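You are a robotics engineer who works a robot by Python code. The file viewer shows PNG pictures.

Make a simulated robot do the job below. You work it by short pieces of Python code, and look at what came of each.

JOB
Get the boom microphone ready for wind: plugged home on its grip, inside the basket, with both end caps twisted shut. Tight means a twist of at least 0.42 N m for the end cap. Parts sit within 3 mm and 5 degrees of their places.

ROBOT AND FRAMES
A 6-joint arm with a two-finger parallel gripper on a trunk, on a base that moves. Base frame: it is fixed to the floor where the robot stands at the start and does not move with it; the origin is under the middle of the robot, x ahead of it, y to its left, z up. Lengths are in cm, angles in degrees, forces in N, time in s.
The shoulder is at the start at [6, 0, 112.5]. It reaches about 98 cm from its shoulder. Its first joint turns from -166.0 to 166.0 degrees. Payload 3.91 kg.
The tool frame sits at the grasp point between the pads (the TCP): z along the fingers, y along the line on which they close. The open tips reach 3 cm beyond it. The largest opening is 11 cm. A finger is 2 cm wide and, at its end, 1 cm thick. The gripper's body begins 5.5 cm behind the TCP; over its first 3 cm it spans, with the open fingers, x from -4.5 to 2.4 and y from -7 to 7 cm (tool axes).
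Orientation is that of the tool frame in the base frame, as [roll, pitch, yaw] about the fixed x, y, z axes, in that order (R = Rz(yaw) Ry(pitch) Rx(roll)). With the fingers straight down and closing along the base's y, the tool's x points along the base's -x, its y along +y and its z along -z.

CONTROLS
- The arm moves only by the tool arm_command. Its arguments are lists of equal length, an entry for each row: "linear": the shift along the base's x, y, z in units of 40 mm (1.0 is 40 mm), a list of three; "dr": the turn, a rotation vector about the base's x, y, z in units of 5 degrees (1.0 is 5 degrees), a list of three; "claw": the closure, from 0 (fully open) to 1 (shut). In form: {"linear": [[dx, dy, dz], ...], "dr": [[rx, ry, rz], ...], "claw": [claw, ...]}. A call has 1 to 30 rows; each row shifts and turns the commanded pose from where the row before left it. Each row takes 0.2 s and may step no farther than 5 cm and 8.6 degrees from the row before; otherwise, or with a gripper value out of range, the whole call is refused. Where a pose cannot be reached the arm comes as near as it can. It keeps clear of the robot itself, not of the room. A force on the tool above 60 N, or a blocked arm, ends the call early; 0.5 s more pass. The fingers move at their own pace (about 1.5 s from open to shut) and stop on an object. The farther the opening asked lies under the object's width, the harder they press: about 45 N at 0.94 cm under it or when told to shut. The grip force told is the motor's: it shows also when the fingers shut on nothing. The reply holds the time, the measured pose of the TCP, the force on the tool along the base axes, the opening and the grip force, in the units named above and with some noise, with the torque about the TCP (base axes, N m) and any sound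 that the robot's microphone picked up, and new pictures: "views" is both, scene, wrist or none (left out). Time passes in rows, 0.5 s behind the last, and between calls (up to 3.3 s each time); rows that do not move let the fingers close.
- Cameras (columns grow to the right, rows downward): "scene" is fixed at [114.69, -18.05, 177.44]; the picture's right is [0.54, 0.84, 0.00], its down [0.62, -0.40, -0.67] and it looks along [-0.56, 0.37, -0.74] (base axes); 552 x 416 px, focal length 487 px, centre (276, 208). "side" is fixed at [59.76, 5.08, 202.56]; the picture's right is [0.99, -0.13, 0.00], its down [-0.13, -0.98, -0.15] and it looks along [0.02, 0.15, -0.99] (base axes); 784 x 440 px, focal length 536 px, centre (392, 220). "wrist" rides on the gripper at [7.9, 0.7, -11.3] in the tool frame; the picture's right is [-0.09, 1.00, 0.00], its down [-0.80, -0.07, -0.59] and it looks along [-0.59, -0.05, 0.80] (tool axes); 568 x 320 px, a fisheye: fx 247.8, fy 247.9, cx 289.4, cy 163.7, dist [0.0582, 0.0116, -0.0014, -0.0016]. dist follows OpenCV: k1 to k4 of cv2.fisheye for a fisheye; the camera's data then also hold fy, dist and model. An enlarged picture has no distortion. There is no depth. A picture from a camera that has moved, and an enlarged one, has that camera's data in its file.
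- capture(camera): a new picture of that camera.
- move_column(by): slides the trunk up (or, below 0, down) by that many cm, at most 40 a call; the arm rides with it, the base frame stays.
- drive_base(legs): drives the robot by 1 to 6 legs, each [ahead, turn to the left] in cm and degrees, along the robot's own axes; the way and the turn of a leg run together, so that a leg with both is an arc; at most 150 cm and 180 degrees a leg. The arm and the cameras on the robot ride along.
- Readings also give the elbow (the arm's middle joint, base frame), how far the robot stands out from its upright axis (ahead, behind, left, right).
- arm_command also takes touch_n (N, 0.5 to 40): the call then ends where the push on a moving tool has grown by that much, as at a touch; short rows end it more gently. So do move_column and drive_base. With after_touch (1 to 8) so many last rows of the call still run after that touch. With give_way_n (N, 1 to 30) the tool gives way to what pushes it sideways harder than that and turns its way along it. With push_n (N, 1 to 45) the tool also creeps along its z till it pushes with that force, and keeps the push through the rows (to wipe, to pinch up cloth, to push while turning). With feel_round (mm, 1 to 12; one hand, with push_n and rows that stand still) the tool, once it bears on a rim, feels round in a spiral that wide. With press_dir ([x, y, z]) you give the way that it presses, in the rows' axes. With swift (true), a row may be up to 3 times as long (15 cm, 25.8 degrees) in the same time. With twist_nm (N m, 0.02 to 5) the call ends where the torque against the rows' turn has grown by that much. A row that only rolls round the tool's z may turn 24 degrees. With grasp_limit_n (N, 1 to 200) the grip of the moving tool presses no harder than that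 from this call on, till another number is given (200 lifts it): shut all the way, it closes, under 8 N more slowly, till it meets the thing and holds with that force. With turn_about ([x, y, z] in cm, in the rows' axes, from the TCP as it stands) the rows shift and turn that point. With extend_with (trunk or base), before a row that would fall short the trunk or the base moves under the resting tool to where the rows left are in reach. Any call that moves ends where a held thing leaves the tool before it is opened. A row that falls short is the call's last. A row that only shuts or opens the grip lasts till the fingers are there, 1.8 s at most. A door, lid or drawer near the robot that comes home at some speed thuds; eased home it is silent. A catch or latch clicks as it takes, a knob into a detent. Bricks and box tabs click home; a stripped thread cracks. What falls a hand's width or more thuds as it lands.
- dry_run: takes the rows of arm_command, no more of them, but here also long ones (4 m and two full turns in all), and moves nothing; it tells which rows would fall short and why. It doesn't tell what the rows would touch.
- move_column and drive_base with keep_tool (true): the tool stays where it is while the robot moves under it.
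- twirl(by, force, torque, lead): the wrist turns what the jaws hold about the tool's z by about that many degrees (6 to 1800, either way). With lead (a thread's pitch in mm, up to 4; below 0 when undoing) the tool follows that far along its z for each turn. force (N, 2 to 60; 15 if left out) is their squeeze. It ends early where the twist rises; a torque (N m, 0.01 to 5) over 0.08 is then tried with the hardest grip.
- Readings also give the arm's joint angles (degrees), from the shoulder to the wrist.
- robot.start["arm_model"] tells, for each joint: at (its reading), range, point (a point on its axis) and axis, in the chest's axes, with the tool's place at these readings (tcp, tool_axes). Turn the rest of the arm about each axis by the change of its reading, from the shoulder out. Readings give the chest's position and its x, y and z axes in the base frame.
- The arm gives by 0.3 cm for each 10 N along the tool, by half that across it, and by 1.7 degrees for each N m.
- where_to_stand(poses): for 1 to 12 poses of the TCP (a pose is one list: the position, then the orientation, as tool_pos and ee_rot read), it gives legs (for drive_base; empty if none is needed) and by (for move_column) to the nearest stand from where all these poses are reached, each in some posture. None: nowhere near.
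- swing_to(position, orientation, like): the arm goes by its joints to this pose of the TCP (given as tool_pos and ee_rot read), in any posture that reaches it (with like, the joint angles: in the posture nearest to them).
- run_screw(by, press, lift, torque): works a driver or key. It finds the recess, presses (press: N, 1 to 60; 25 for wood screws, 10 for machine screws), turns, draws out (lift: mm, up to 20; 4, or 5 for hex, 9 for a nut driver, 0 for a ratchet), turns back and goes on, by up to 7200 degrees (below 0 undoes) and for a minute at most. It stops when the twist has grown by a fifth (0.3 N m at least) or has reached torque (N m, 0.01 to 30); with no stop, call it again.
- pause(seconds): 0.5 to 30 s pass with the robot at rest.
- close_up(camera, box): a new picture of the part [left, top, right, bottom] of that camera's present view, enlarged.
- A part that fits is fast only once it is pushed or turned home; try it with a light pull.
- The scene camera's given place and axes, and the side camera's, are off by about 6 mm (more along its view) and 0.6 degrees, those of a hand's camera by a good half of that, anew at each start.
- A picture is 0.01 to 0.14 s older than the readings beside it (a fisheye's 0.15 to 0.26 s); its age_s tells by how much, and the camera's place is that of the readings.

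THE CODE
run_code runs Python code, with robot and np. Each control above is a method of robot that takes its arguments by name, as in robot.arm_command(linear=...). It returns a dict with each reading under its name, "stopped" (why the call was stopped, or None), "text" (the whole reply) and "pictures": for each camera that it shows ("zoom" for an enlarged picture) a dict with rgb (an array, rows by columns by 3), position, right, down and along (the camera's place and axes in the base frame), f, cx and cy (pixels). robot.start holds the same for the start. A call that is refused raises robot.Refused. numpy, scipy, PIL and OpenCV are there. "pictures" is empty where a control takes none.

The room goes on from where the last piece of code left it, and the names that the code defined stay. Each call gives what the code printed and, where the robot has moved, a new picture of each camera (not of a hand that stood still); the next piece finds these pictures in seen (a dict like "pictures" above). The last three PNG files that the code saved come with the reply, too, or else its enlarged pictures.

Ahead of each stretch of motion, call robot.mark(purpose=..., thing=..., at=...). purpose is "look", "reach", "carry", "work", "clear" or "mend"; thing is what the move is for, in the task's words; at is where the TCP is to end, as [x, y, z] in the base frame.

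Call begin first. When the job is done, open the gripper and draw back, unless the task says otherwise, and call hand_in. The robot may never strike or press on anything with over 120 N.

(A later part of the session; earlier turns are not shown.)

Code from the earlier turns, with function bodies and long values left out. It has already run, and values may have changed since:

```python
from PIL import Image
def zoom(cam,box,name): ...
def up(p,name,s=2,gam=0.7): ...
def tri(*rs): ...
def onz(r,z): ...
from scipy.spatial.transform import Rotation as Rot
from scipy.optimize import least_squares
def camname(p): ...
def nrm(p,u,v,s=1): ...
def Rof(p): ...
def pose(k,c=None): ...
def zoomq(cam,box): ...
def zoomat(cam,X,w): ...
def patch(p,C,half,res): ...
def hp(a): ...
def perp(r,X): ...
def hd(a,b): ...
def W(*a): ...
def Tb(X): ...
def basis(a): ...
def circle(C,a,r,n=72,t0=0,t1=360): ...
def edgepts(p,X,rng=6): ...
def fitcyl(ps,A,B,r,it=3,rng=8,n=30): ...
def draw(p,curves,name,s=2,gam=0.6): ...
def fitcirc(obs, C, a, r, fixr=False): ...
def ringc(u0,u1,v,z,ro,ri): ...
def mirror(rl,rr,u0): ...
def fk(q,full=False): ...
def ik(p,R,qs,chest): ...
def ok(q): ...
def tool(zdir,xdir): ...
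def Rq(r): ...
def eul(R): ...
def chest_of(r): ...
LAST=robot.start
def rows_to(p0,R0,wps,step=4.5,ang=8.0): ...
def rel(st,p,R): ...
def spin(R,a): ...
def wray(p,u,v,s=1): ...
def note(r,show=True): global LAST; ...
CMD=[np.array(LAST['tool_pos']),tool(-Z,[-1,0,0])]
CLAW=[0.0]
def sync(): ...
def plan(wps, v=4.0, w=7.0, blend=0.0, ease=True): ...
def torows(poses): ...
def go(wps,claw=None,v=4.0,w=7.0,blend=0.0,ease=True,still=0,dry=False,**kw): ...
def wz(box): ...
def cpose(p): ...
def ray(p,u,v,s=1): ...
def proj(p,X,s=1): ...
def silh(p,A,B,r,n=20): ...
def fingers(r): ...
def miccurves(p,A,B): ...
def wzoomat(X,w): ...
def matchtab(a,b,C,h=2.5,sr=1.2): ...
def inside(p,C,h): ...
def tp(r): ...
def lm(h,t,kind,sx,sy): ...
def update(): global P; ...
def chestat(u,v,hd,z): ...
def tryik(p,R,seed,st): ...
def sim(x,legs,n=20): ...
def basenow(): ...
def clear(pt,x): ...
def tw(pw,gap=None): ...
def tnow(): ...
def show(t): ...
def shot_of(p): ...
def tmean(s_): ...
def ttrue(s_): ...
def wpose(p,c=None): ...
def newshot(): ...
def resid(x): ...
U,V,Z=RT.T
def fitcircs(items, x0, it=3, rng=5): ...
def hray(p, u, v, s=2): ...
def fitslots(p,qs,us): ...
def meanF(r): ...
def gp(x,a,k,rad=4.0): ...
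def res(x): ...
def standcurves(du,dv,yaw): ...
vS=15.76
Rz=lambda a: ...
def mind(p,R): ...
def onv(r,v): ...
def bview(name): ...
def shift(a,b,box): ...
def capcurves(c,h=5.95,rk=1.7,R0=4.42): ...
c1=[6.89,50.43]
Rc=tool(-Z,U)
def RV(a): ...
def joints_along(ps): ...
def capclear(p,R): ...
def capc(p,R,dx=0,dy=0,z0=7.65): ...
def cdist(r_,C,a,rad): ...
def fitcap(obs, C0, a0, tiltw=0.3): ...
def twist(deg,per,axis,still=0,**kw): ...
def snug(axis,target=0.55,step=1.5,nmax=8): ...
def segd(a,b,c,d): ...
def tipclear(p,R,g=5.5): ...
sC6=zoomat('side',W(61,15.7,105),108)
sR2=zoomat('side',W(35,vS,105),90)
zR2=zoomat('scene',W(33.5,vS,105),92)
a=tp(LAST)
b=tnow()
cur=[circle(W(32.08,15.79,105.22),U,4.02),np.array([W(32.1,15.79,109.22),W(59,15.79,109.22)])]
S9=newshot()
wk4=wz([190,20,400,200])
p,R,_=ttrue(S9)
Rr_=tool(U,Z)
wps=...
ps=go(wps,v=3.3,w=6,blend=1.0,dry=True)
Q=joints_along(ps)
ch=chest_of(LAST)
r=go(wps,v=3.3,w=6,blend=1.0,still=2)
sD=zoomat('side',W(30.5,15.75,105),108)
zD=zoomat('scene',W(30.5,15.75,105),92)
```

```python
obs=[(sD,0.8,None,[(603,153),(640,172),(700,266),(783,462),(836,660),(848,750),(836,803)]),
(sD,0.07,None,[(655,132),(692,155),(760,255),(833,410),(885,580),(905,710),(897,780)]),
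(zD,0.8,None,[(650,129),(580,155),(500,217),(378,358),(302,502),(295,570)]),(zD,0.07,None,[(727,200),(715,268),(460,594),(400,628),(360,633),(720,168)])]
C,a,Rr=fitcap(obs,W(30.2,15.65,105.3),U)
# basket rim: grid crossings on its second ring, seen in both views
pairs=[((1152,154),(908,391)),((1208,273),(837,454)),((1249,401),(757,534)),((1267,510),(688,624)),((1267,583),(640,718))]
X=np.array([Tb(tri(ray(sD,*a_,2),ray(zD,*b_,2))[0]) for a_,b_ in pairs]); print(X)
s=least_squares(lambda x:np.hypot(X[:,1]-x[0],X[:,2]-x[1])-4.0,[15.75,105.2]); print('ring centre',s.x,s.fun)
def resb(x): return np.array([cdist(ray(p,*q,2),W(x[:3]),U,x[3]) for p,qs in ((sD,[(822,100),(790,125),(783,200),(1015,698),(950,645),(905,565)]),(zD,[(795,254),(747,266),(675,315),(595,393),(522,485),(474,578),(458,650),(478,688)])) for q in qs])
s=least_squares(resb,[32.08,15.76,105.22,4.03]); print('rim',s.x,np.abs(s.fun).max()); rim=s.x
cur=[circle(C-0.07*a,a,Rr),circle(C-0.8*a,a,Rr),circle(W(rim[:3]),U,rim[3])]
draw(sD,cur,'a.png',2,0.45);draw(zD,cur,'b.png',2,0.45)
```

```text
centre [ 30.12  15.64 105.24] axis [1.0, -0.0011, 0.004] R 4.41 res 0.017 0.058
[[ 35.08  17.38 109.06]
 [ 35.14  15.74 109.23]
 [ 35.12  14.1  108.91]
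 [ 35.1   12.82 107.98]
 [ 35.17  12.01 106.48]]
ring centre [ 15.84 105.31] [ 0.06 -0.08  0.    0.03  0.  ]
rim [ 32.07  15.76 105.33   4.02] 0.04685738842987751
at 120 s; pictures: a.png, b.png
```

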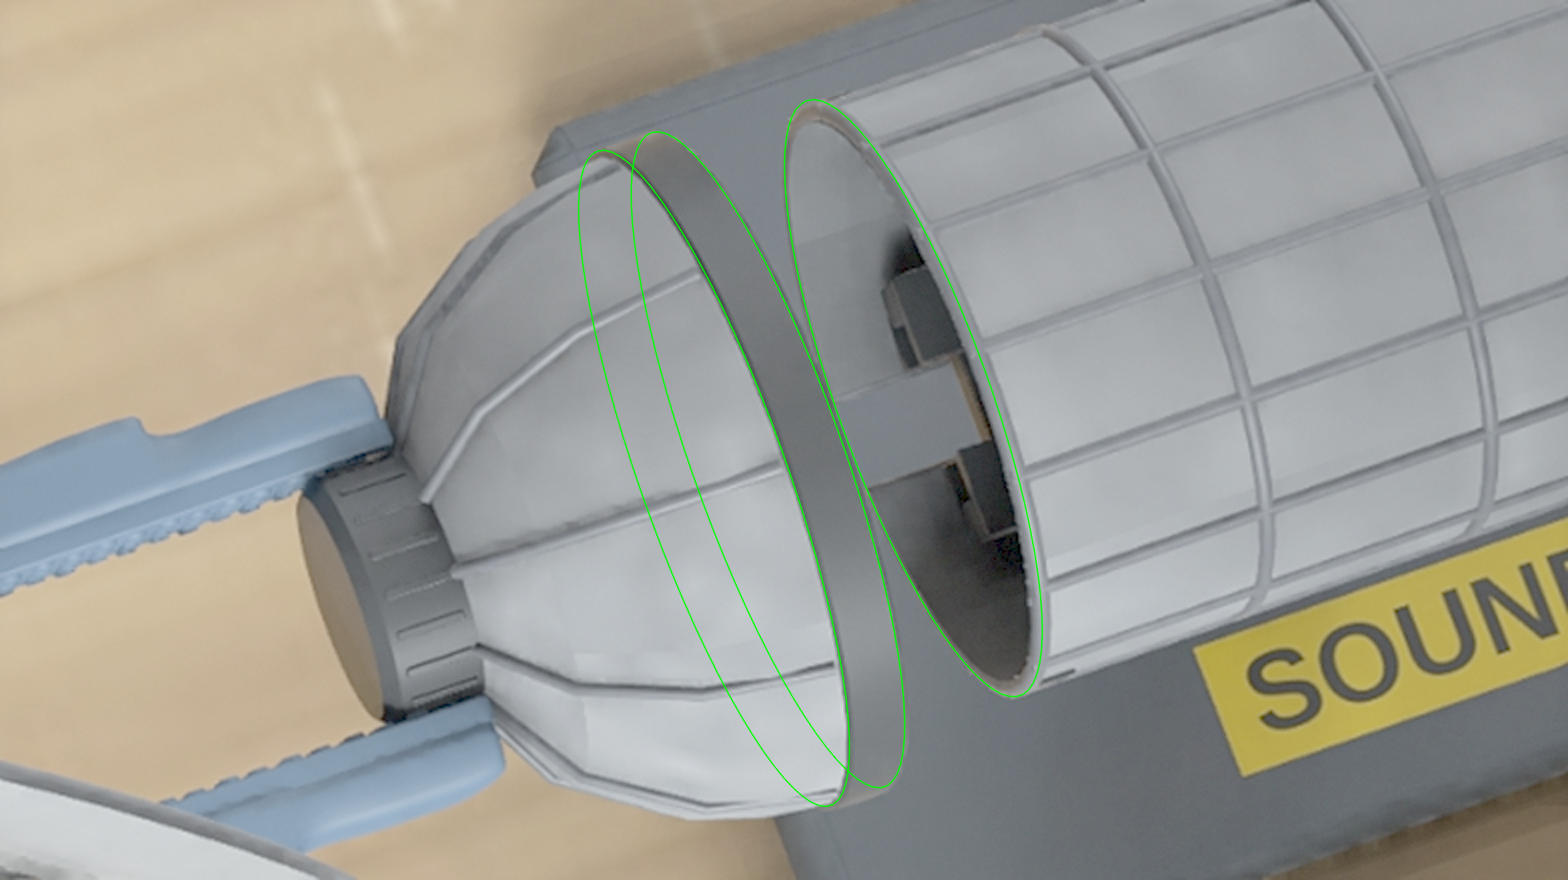

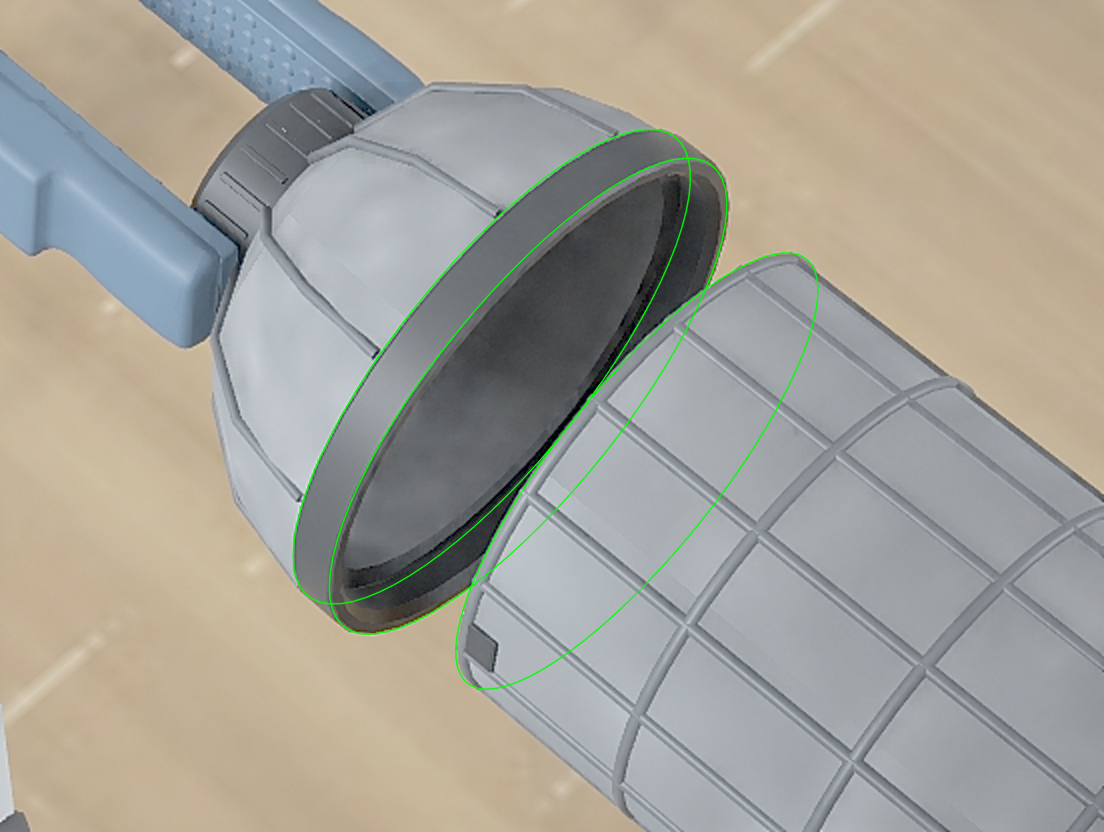

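```python
robot.mark(purpose='work',thing='rear end cap',at=W(25.2,15.77,105.35).tolist())
r=go([(W(23.7,15.87,105.35),Rr_),(W(25.3,15.87,105.35),Rr_)],v=0.22,ease=False,still=2,touch_n=3)
print(meanF(r)); show(tnow())
sD2=zoomat('side',W(30.5,15.75,105),108); zD2=zoomat('scene',W(30.5,15.75,105),92)
print('basket moved',shift(sD,sD2,(590,40,760,280)),'stand',shift(sD,sD2,(600,310,780,390)))
Cn=W(32.7,15.76,105.31); cur=[circle(Cn-0.07*U,U,Rr),circle(Cn-0.8*U,U,Rr)]
draw(sD2,cur,'a.png',2,0.45);draw(zD2,cur,'b.png',2,0.45)
```

```text
t 122.8 stop None | T [ 25.29  15.9  105.42] x [0.001, 0.001, 1.0] z [1.0, 0.001, -0.001] 
  F [-0.33 -0.65 -0.3 ] M [-0.05 -0.02 -0.06] gap 3.23 grip 44.4 q [4.2, 50.7, 0.0, 116.5, -37.5, 100.2, -7.8] chest z 118.24
  > mean force: [-0.99, -0.7, -0.6]
  > joints allow a turn about the tool's z of: [180.0, -160.0]
[-1.11 -0.49 -0.6 ]
  cam-derived T [ 25.18  15.78 105.52] x [0.002, 0.0016, 1.0] z [1.0, -0.0015, -0.002]
basket moved [ 0.01 -0.07] stand [-0.01 -0.  ]
at 123 s; pictures: scene, wrist, side, a.png, b.png
```

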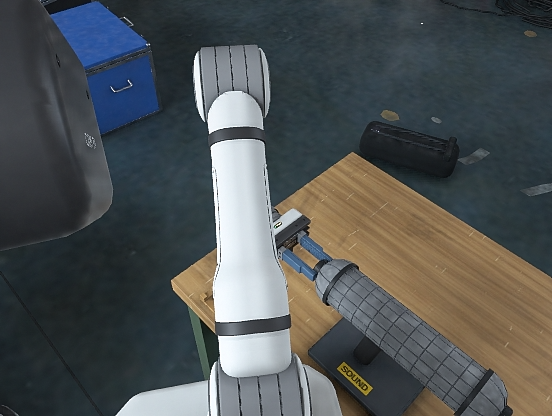

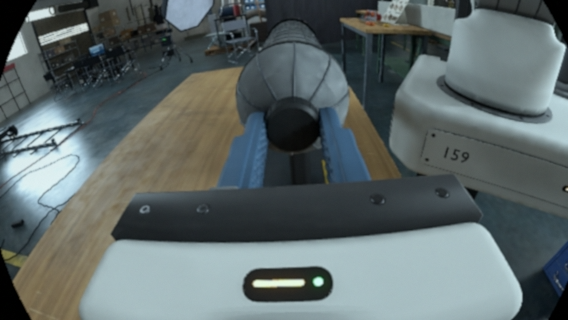

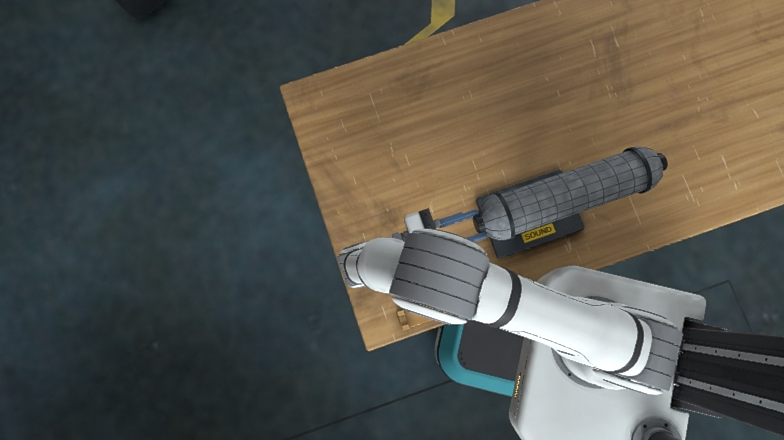

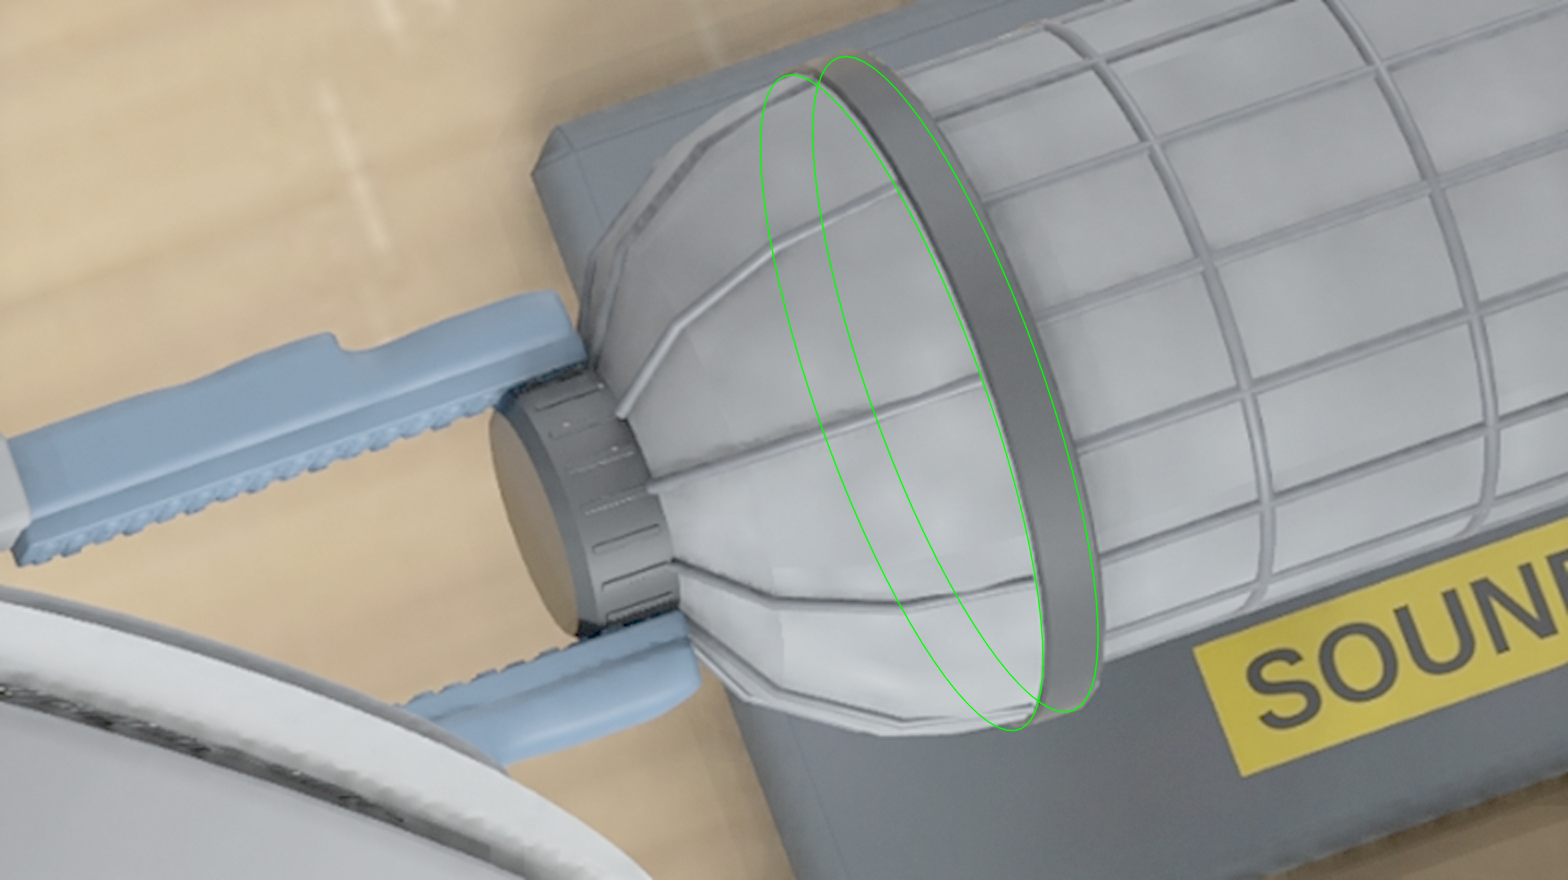

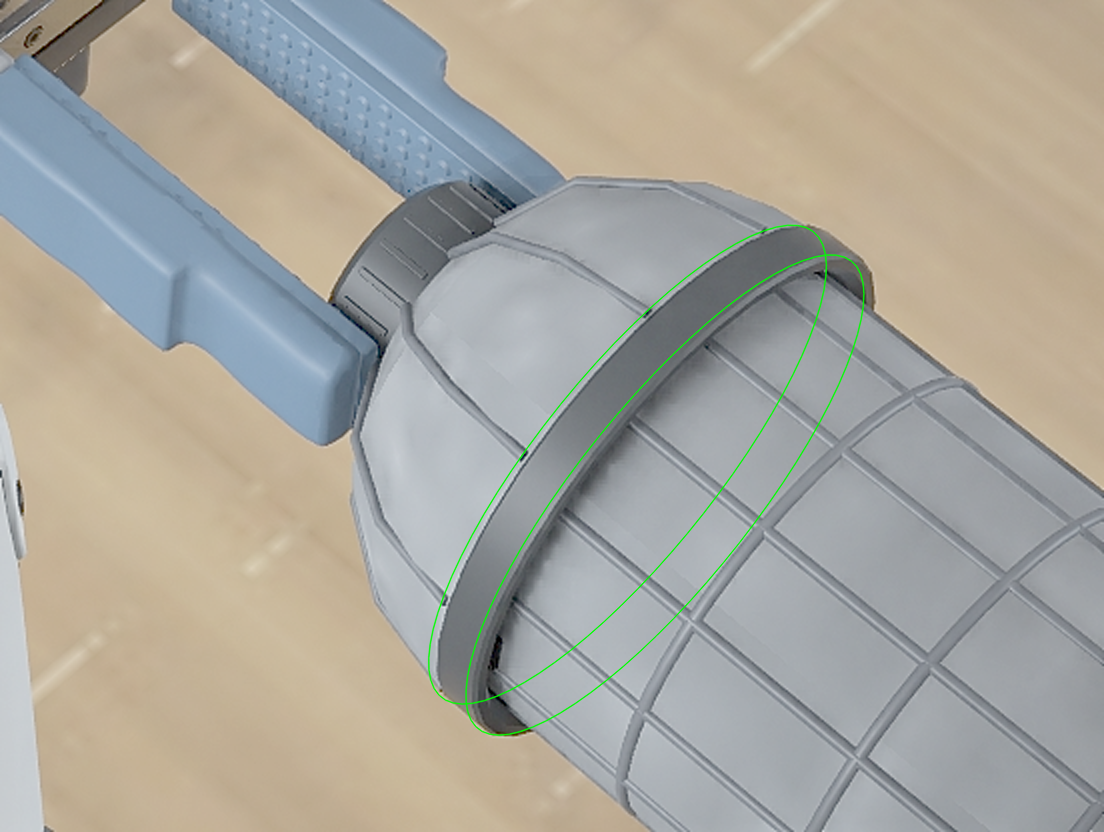

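```python
D=[(U*4/5).tolist()]*10+[(U*2/5).tolist()]*20; L=[(-V*0.02/4).tolist()]*2+[[0,0,0]]*28
r=note(robot.arm_command(linear=L,dr=D,claw=[1]*30,twist_nm=0.42)); print('J7',r['joint angles'][6])
sD3=zoomat('side',W(30.5,15.75,105),108); zD3=zoomat('scene',W(30.5,15.75,105),92); wk5=wz([190,20,400,200])
print('basket moved',shift(sD,sD3,(590,40,760,280)),'stand',shift(sD,sD3,(600,310,780,390)))
draw(sD3,cur,'a.png',2,0.45);draw(zD3,cur,'b.png',2,0.45)
Image.fromarray(np.hstack([(255*(w_['rgb'][100:450,100:450]/255.)**.6).astype(np.uint8) for w_ in (wk4,wk5)])).resize((1400,700)).save('c.png')
```

```text
t 130.8 stop stopped in row 24: the torque grew by the amount asked; the commanded pose is now the measured one | T [ 25.36  15.81 105.42] x [-0.001, -0.898, 0.44] z [1.0, 0.0, 0.003] 
  F [-0.1   1.04  0.1 ] M [-0.    0.04  0.06] gap 3.23 grip 45.2 q [4.3, 50.7, 0.0, 116.6, -37.6, 100.2, 56.2] chest z 118.23
  > joints allow a turn about the tool's z of: [110.0, -220.0]
  > stopped in row 24: the torque grew by the amount asked; the commanded pose is now the measured one
J7 56.2
basket moved [0.1  0.06] stand [-0.01 -0.  ]
at 131 s; pictures: scene, wrist, side, a.png, b.png, c.png
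```

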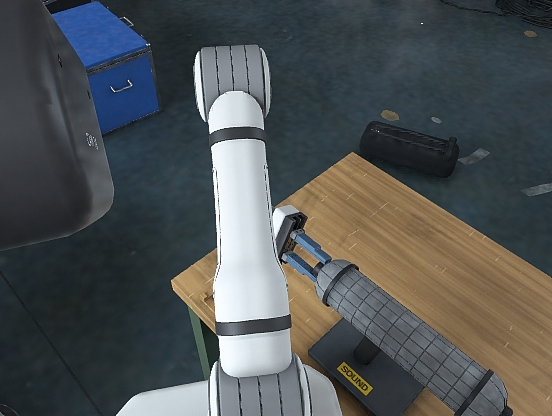

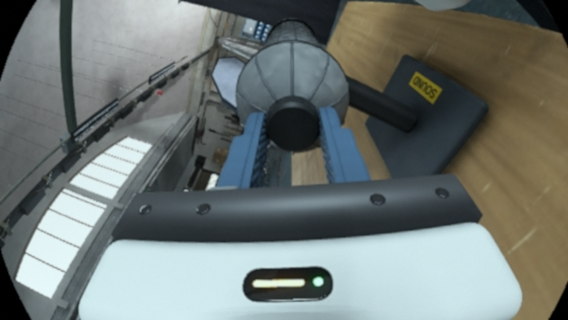

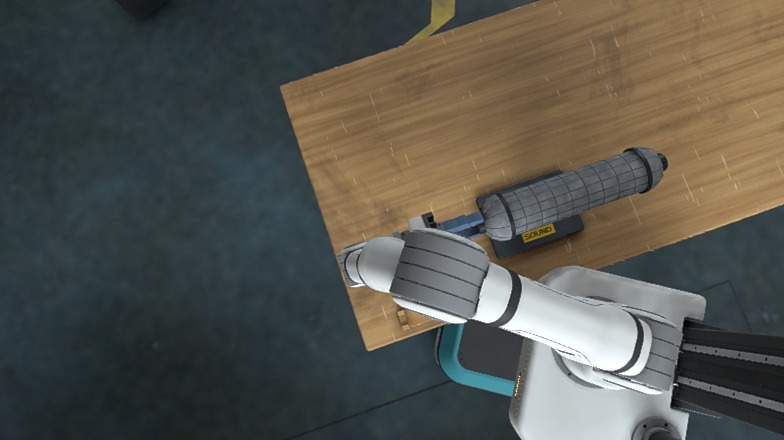

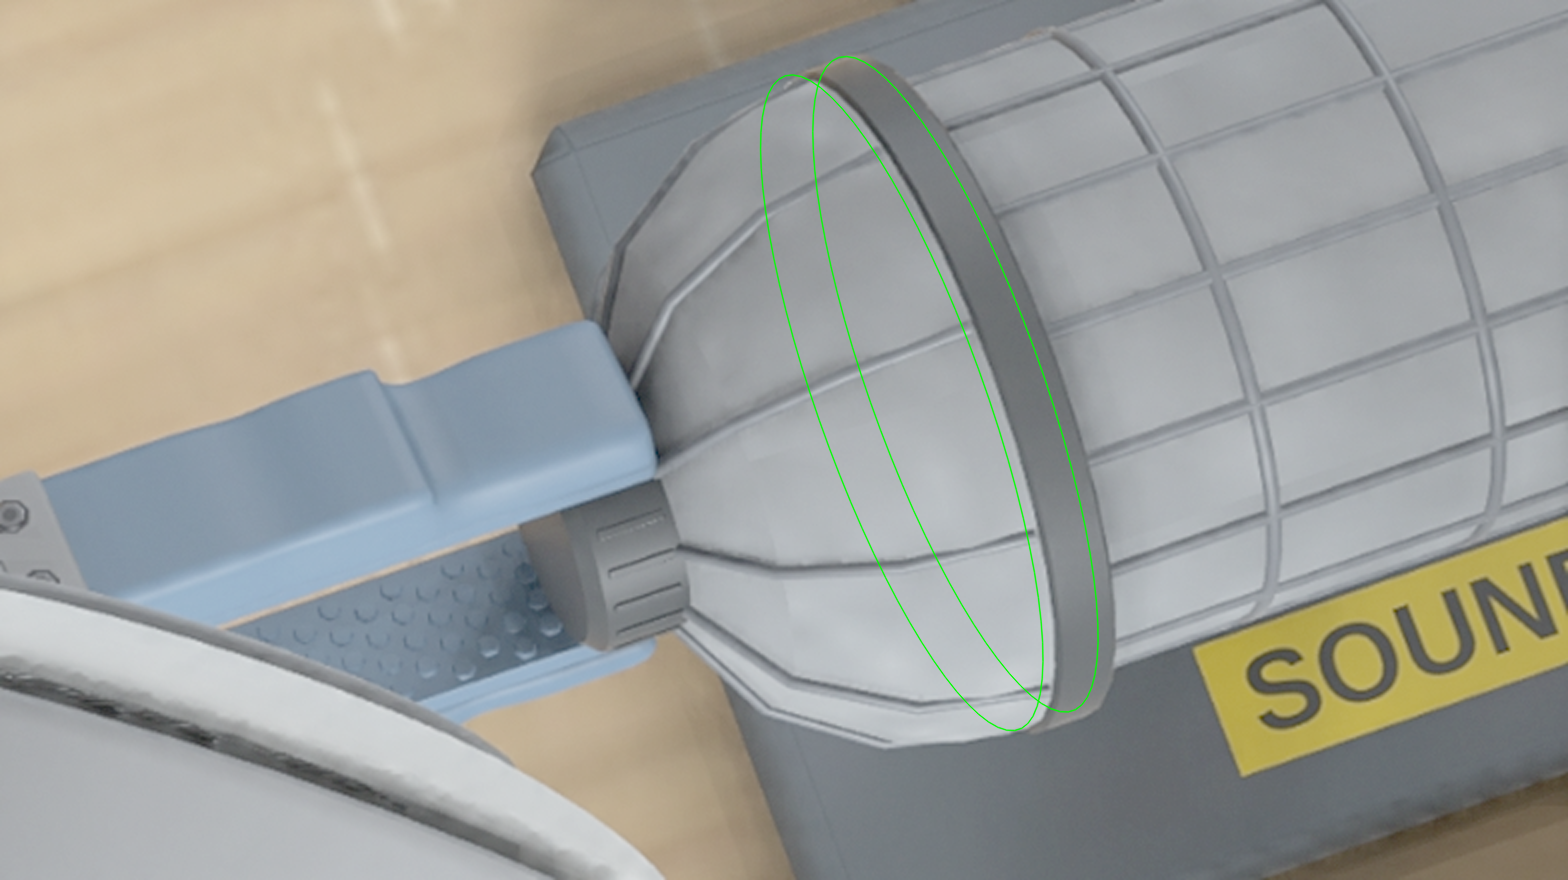

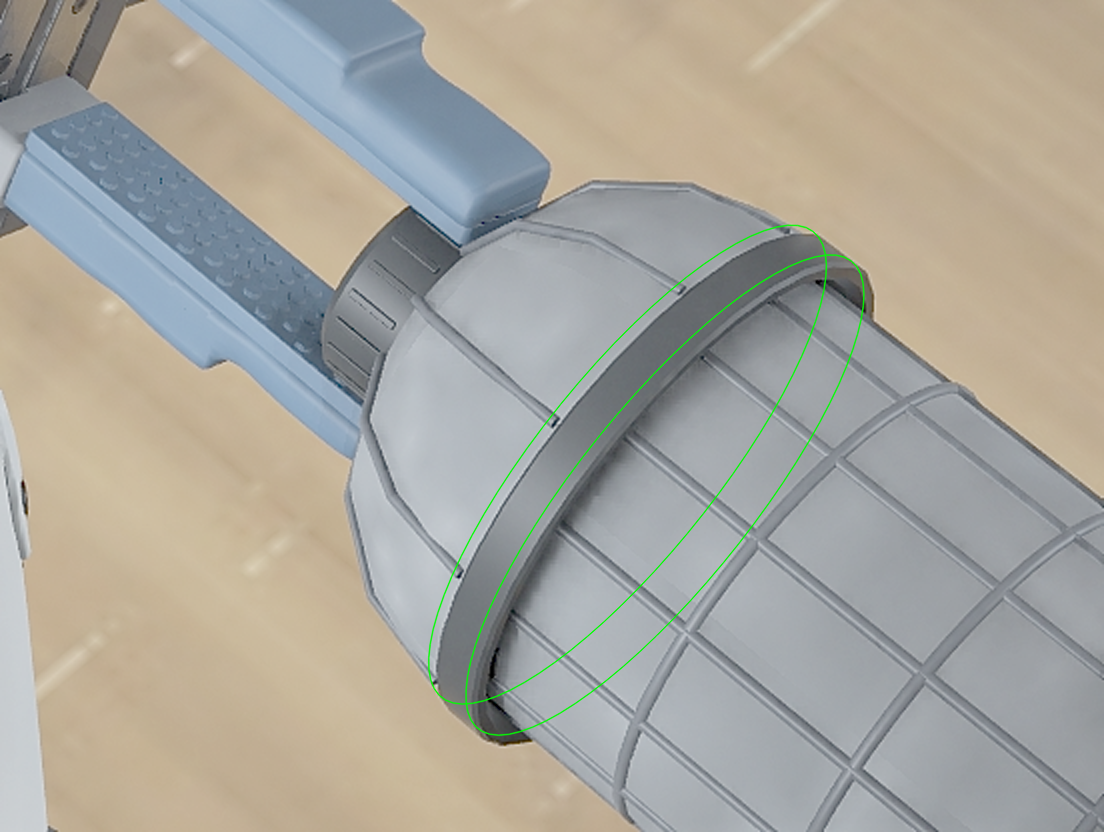

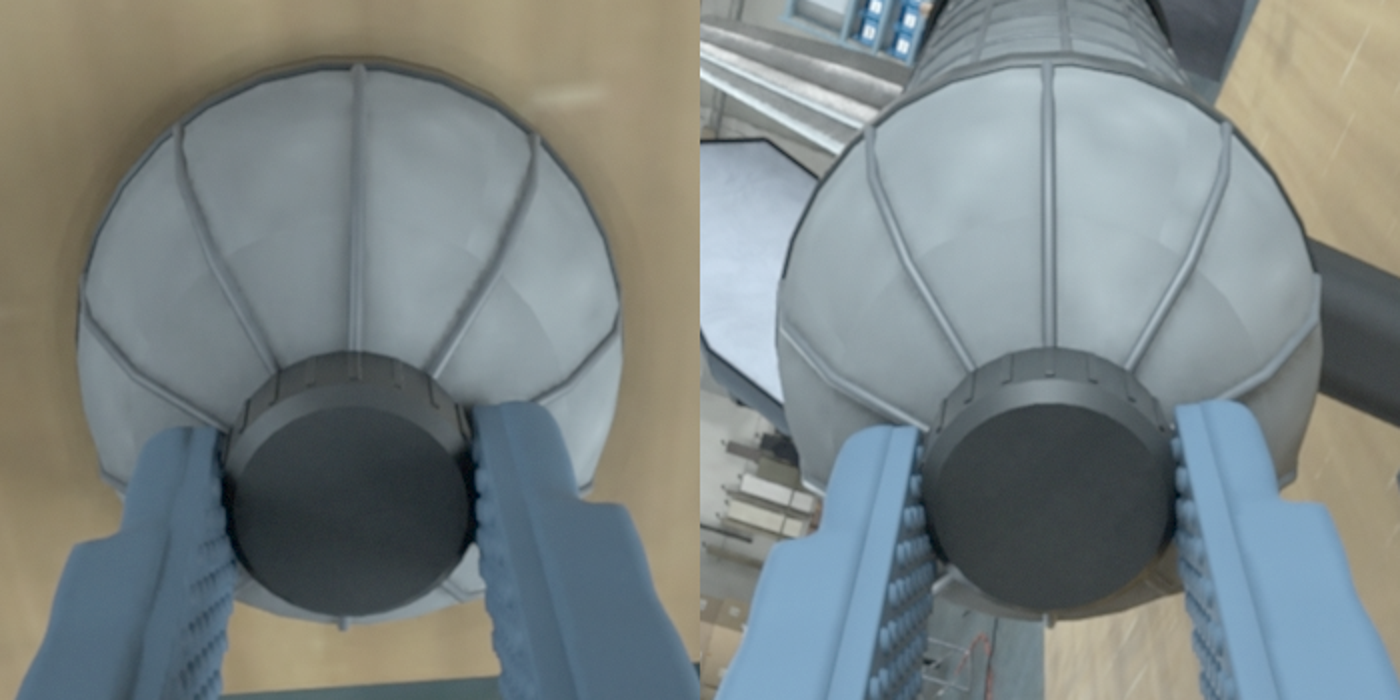

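```python
r=snug(U,target=0.55)
sD4=zoomat('side',W(30.5,15.75,105),108); wk6=wz([190,20,400,200])
print('basket moved',shift(sD,sD4,(590,40,760,280)),'stand',shift(sD,sD4,(600,310,780,390)))
m=-float(np.array(r['moment'])@U)
if m>=0.52:
    # let the twist off while drawing back 2.5 mm
    D=[(-U*1.0/5).tolist()]*3+[[0,0,0]]*2; L=[(-U*0.085/4).tolist()]*3+[[0,0,0]]*2
    r=note(robot.arm_command(linear=L,dr=D,claw=[1]*5)); print(meanF(r))
sD5=zoomat('side',W(30.5,15.75,105),108); zD5=zoomat('scene',W(30.5,15.75,105),92)
print('basket moved',shift(sD,sD5,(590,40,760,280)),'stand',shift(sD,sD5,(600,310,780,390)))
draw(sD4,cur,'a.png',2,0.45);draw(sD5,cur,'b.png',2,0.45)
```

```text
0 J7 57.6 torque 0.23 F [ 0.    1.02 -0.4 ] None []
1 J7 58.1 torque 0.7 F [0.27 0.35 0.9 ] None []
basket moved [0.11 0.22] stand [-0.01  0.  ]
t 133.1 stop None | T [ 25.24  15.85 105.32] x [0.001, -0.9, 0.437] z [1.0, 0.001, 0.002] 
  F [5.61 1.01 0.  ] M [ 0.03 -0.04  0.12] gap 3.23 grip 45.1 q [4.1, 50.8, 0.0, 116.5, -37.5, 100.4, 56.4] chest z 118.31
  > mean force: [5.42, 1.89, -0.11]
  > joints allow a turn about the tool's z of: [110.0, -220.0]
[ 5.69  0.79 -0.11]
basket moved [0.03 0.12] stand [-0.01  0.  ]
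at 133 s; pictures: scene, wrist, side, a.png, b.png
```

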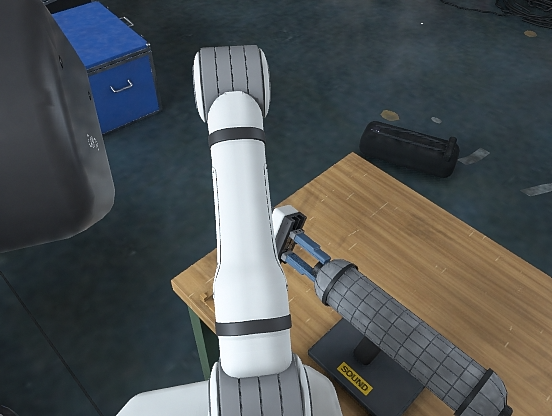

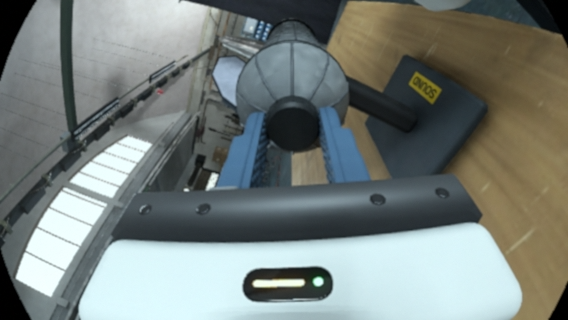

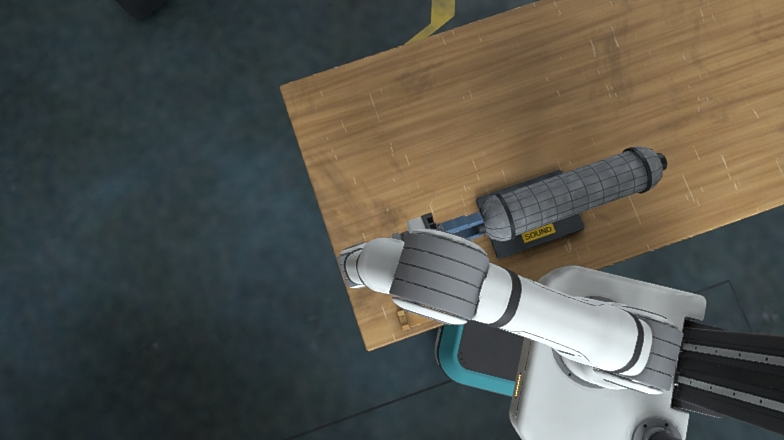

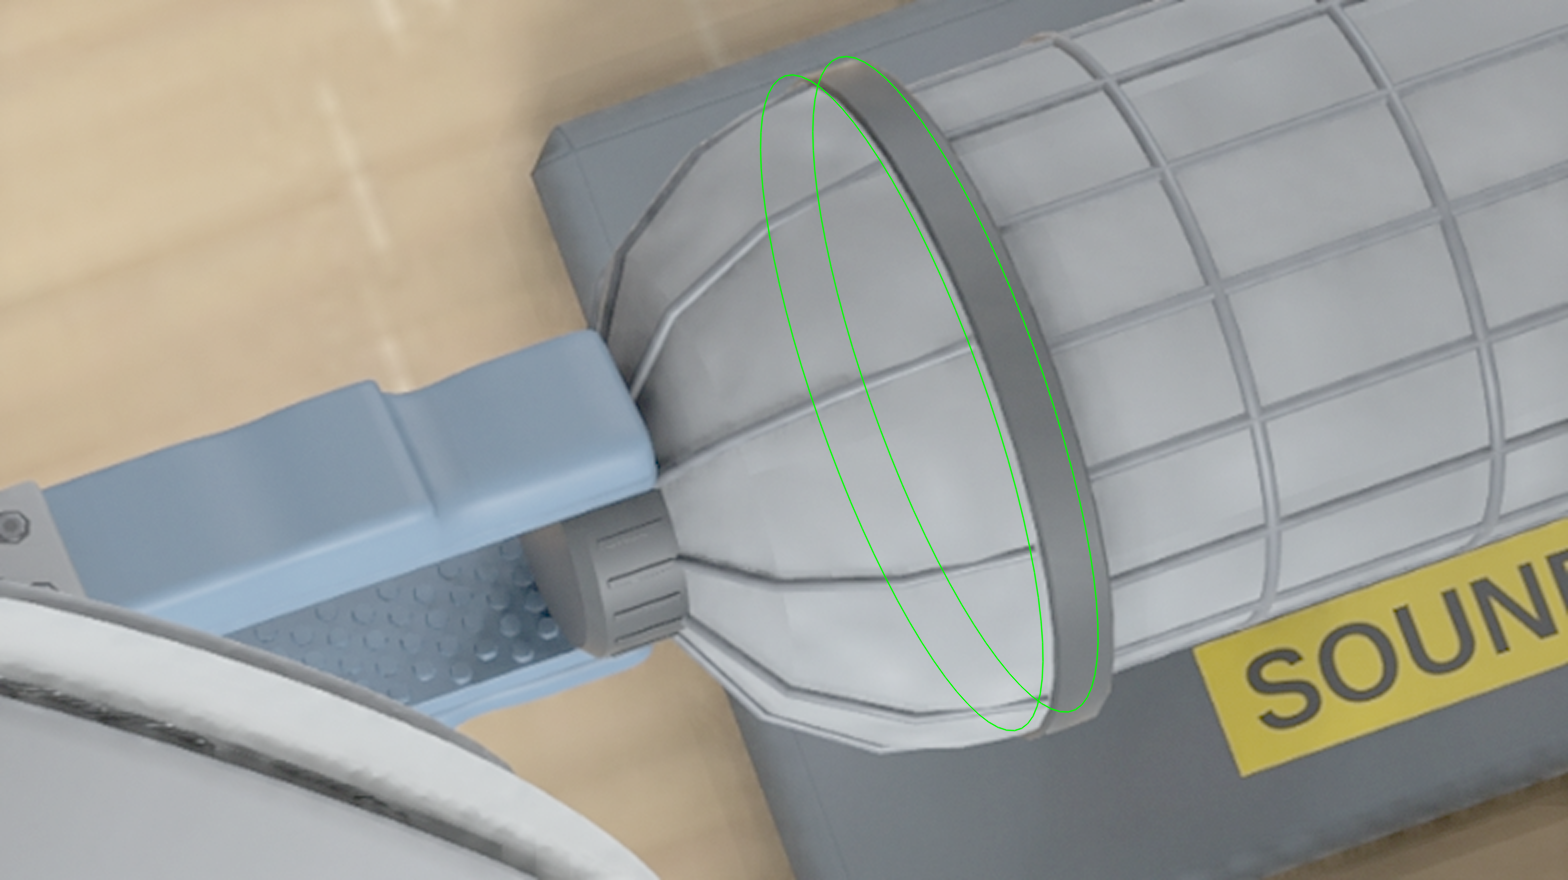

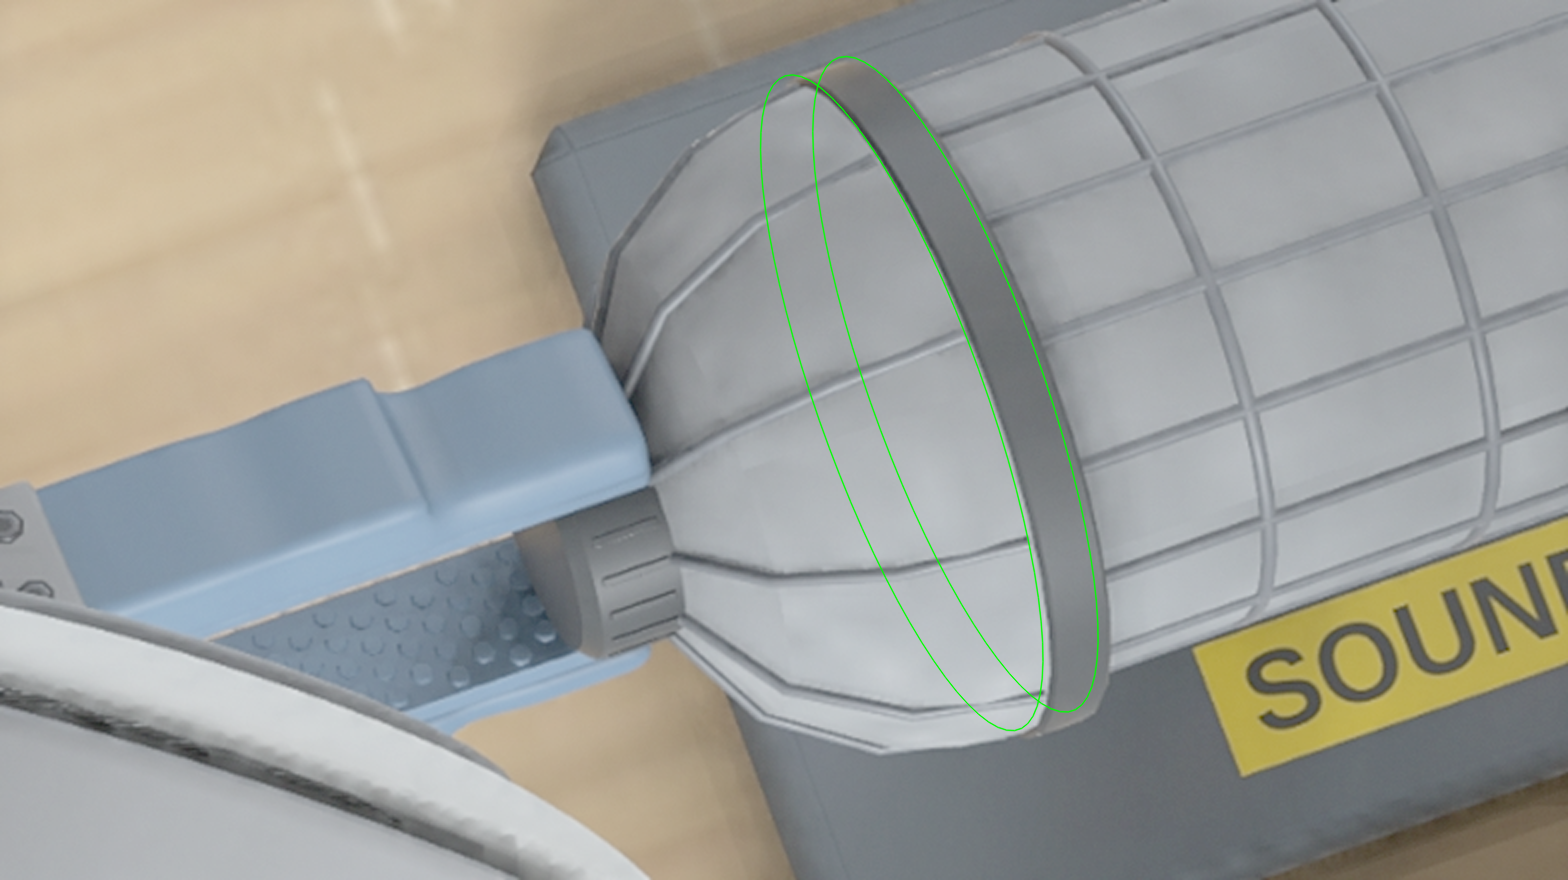

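```python
sync(); p0_=CMD[0].copy(); R0_=CMD[1].copy()
end=p0_-7*U+6*Z+2*V
wps=[(p0_-3.5*U,R0_),(end,R0_)]
ps=go(wps,v=2.5,blend=0.7,dry=True); print(np.round(joints_along(ps)[-1]))
robot.mark(purpose='clear',thing='rear end cap',at=end.tolist())
r=note(robot.arm_command(linear=[[0,0,0]],dr=[[0,0,0]],claw=[0.45])); CLAW[0]=0.45
r=go(wps,v=2.5,blend=0.7,still=1)
sD6=zoomat('side',W(30.5,15.75,105),108); sC7=zoomat('side',W(61,15.7,105),108)
print('basket moved',shift(sD,sD6,(590,40,760,280)),'stand',shift(sD,sD6,(600,310,780,390)))
print('front: basket',shift(sC6,sC7,(60,170,290,400)),'cap',shift(sC6,sC7,(400,120,500,330)))
up(zoomat('side',W(45.5,15.75,105),240),'a.png',2,0.6); up(zoomq('scene',[295,235,535,416]),'b.png',2,0.6); up(sC7,'c.png',2,0.45)
```

```text
6 rows: every row is in reach
[  1.  48.   0. 106. -37. 112.  48.]
t 134.5 stop None | T [ 25.19  15.8  105.33] x [-0.001, -0.899, 0.438] z [1.0, 0.0, 0.003] 
  F [ 0.14 -0.33  0.3 ] M [ 0.   -0.03  0.03] gap 6.02 grip 0.1 q [4.0, 50.8, 0.0, 116.4, -37.4, 100.4, 56.2] chest z 118.28
  > mean force: [0.38, 0.16, 0.5]
  > joints allow a turn about the tool's z of: [110.0, -220.0]
t 136.1 stop None | T [ 17.95  17.64 111.66] x [0.001, -0.898, 0.44] z [1.0, 0.001, 0.002] 
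  F [ 0.14 -0.33  0.2 ] M [ 0.   -0.04  0.02] gap 6.02 grip 0.2 q [1.0, 47.0, 0.0, 105.6, -36.8, 112.5, 47.9] chest z 118.28
  > joints allow a turn about the tool's z of: [120.0, -220.0]
basket moved [0.01 0.06] stand [-0.01  0.  ]
front: basket [0.01 0.05] cap [0.01 0.05]
at 136 s; pictures: scene, wrist, side, a.png, b.png, c.png
```

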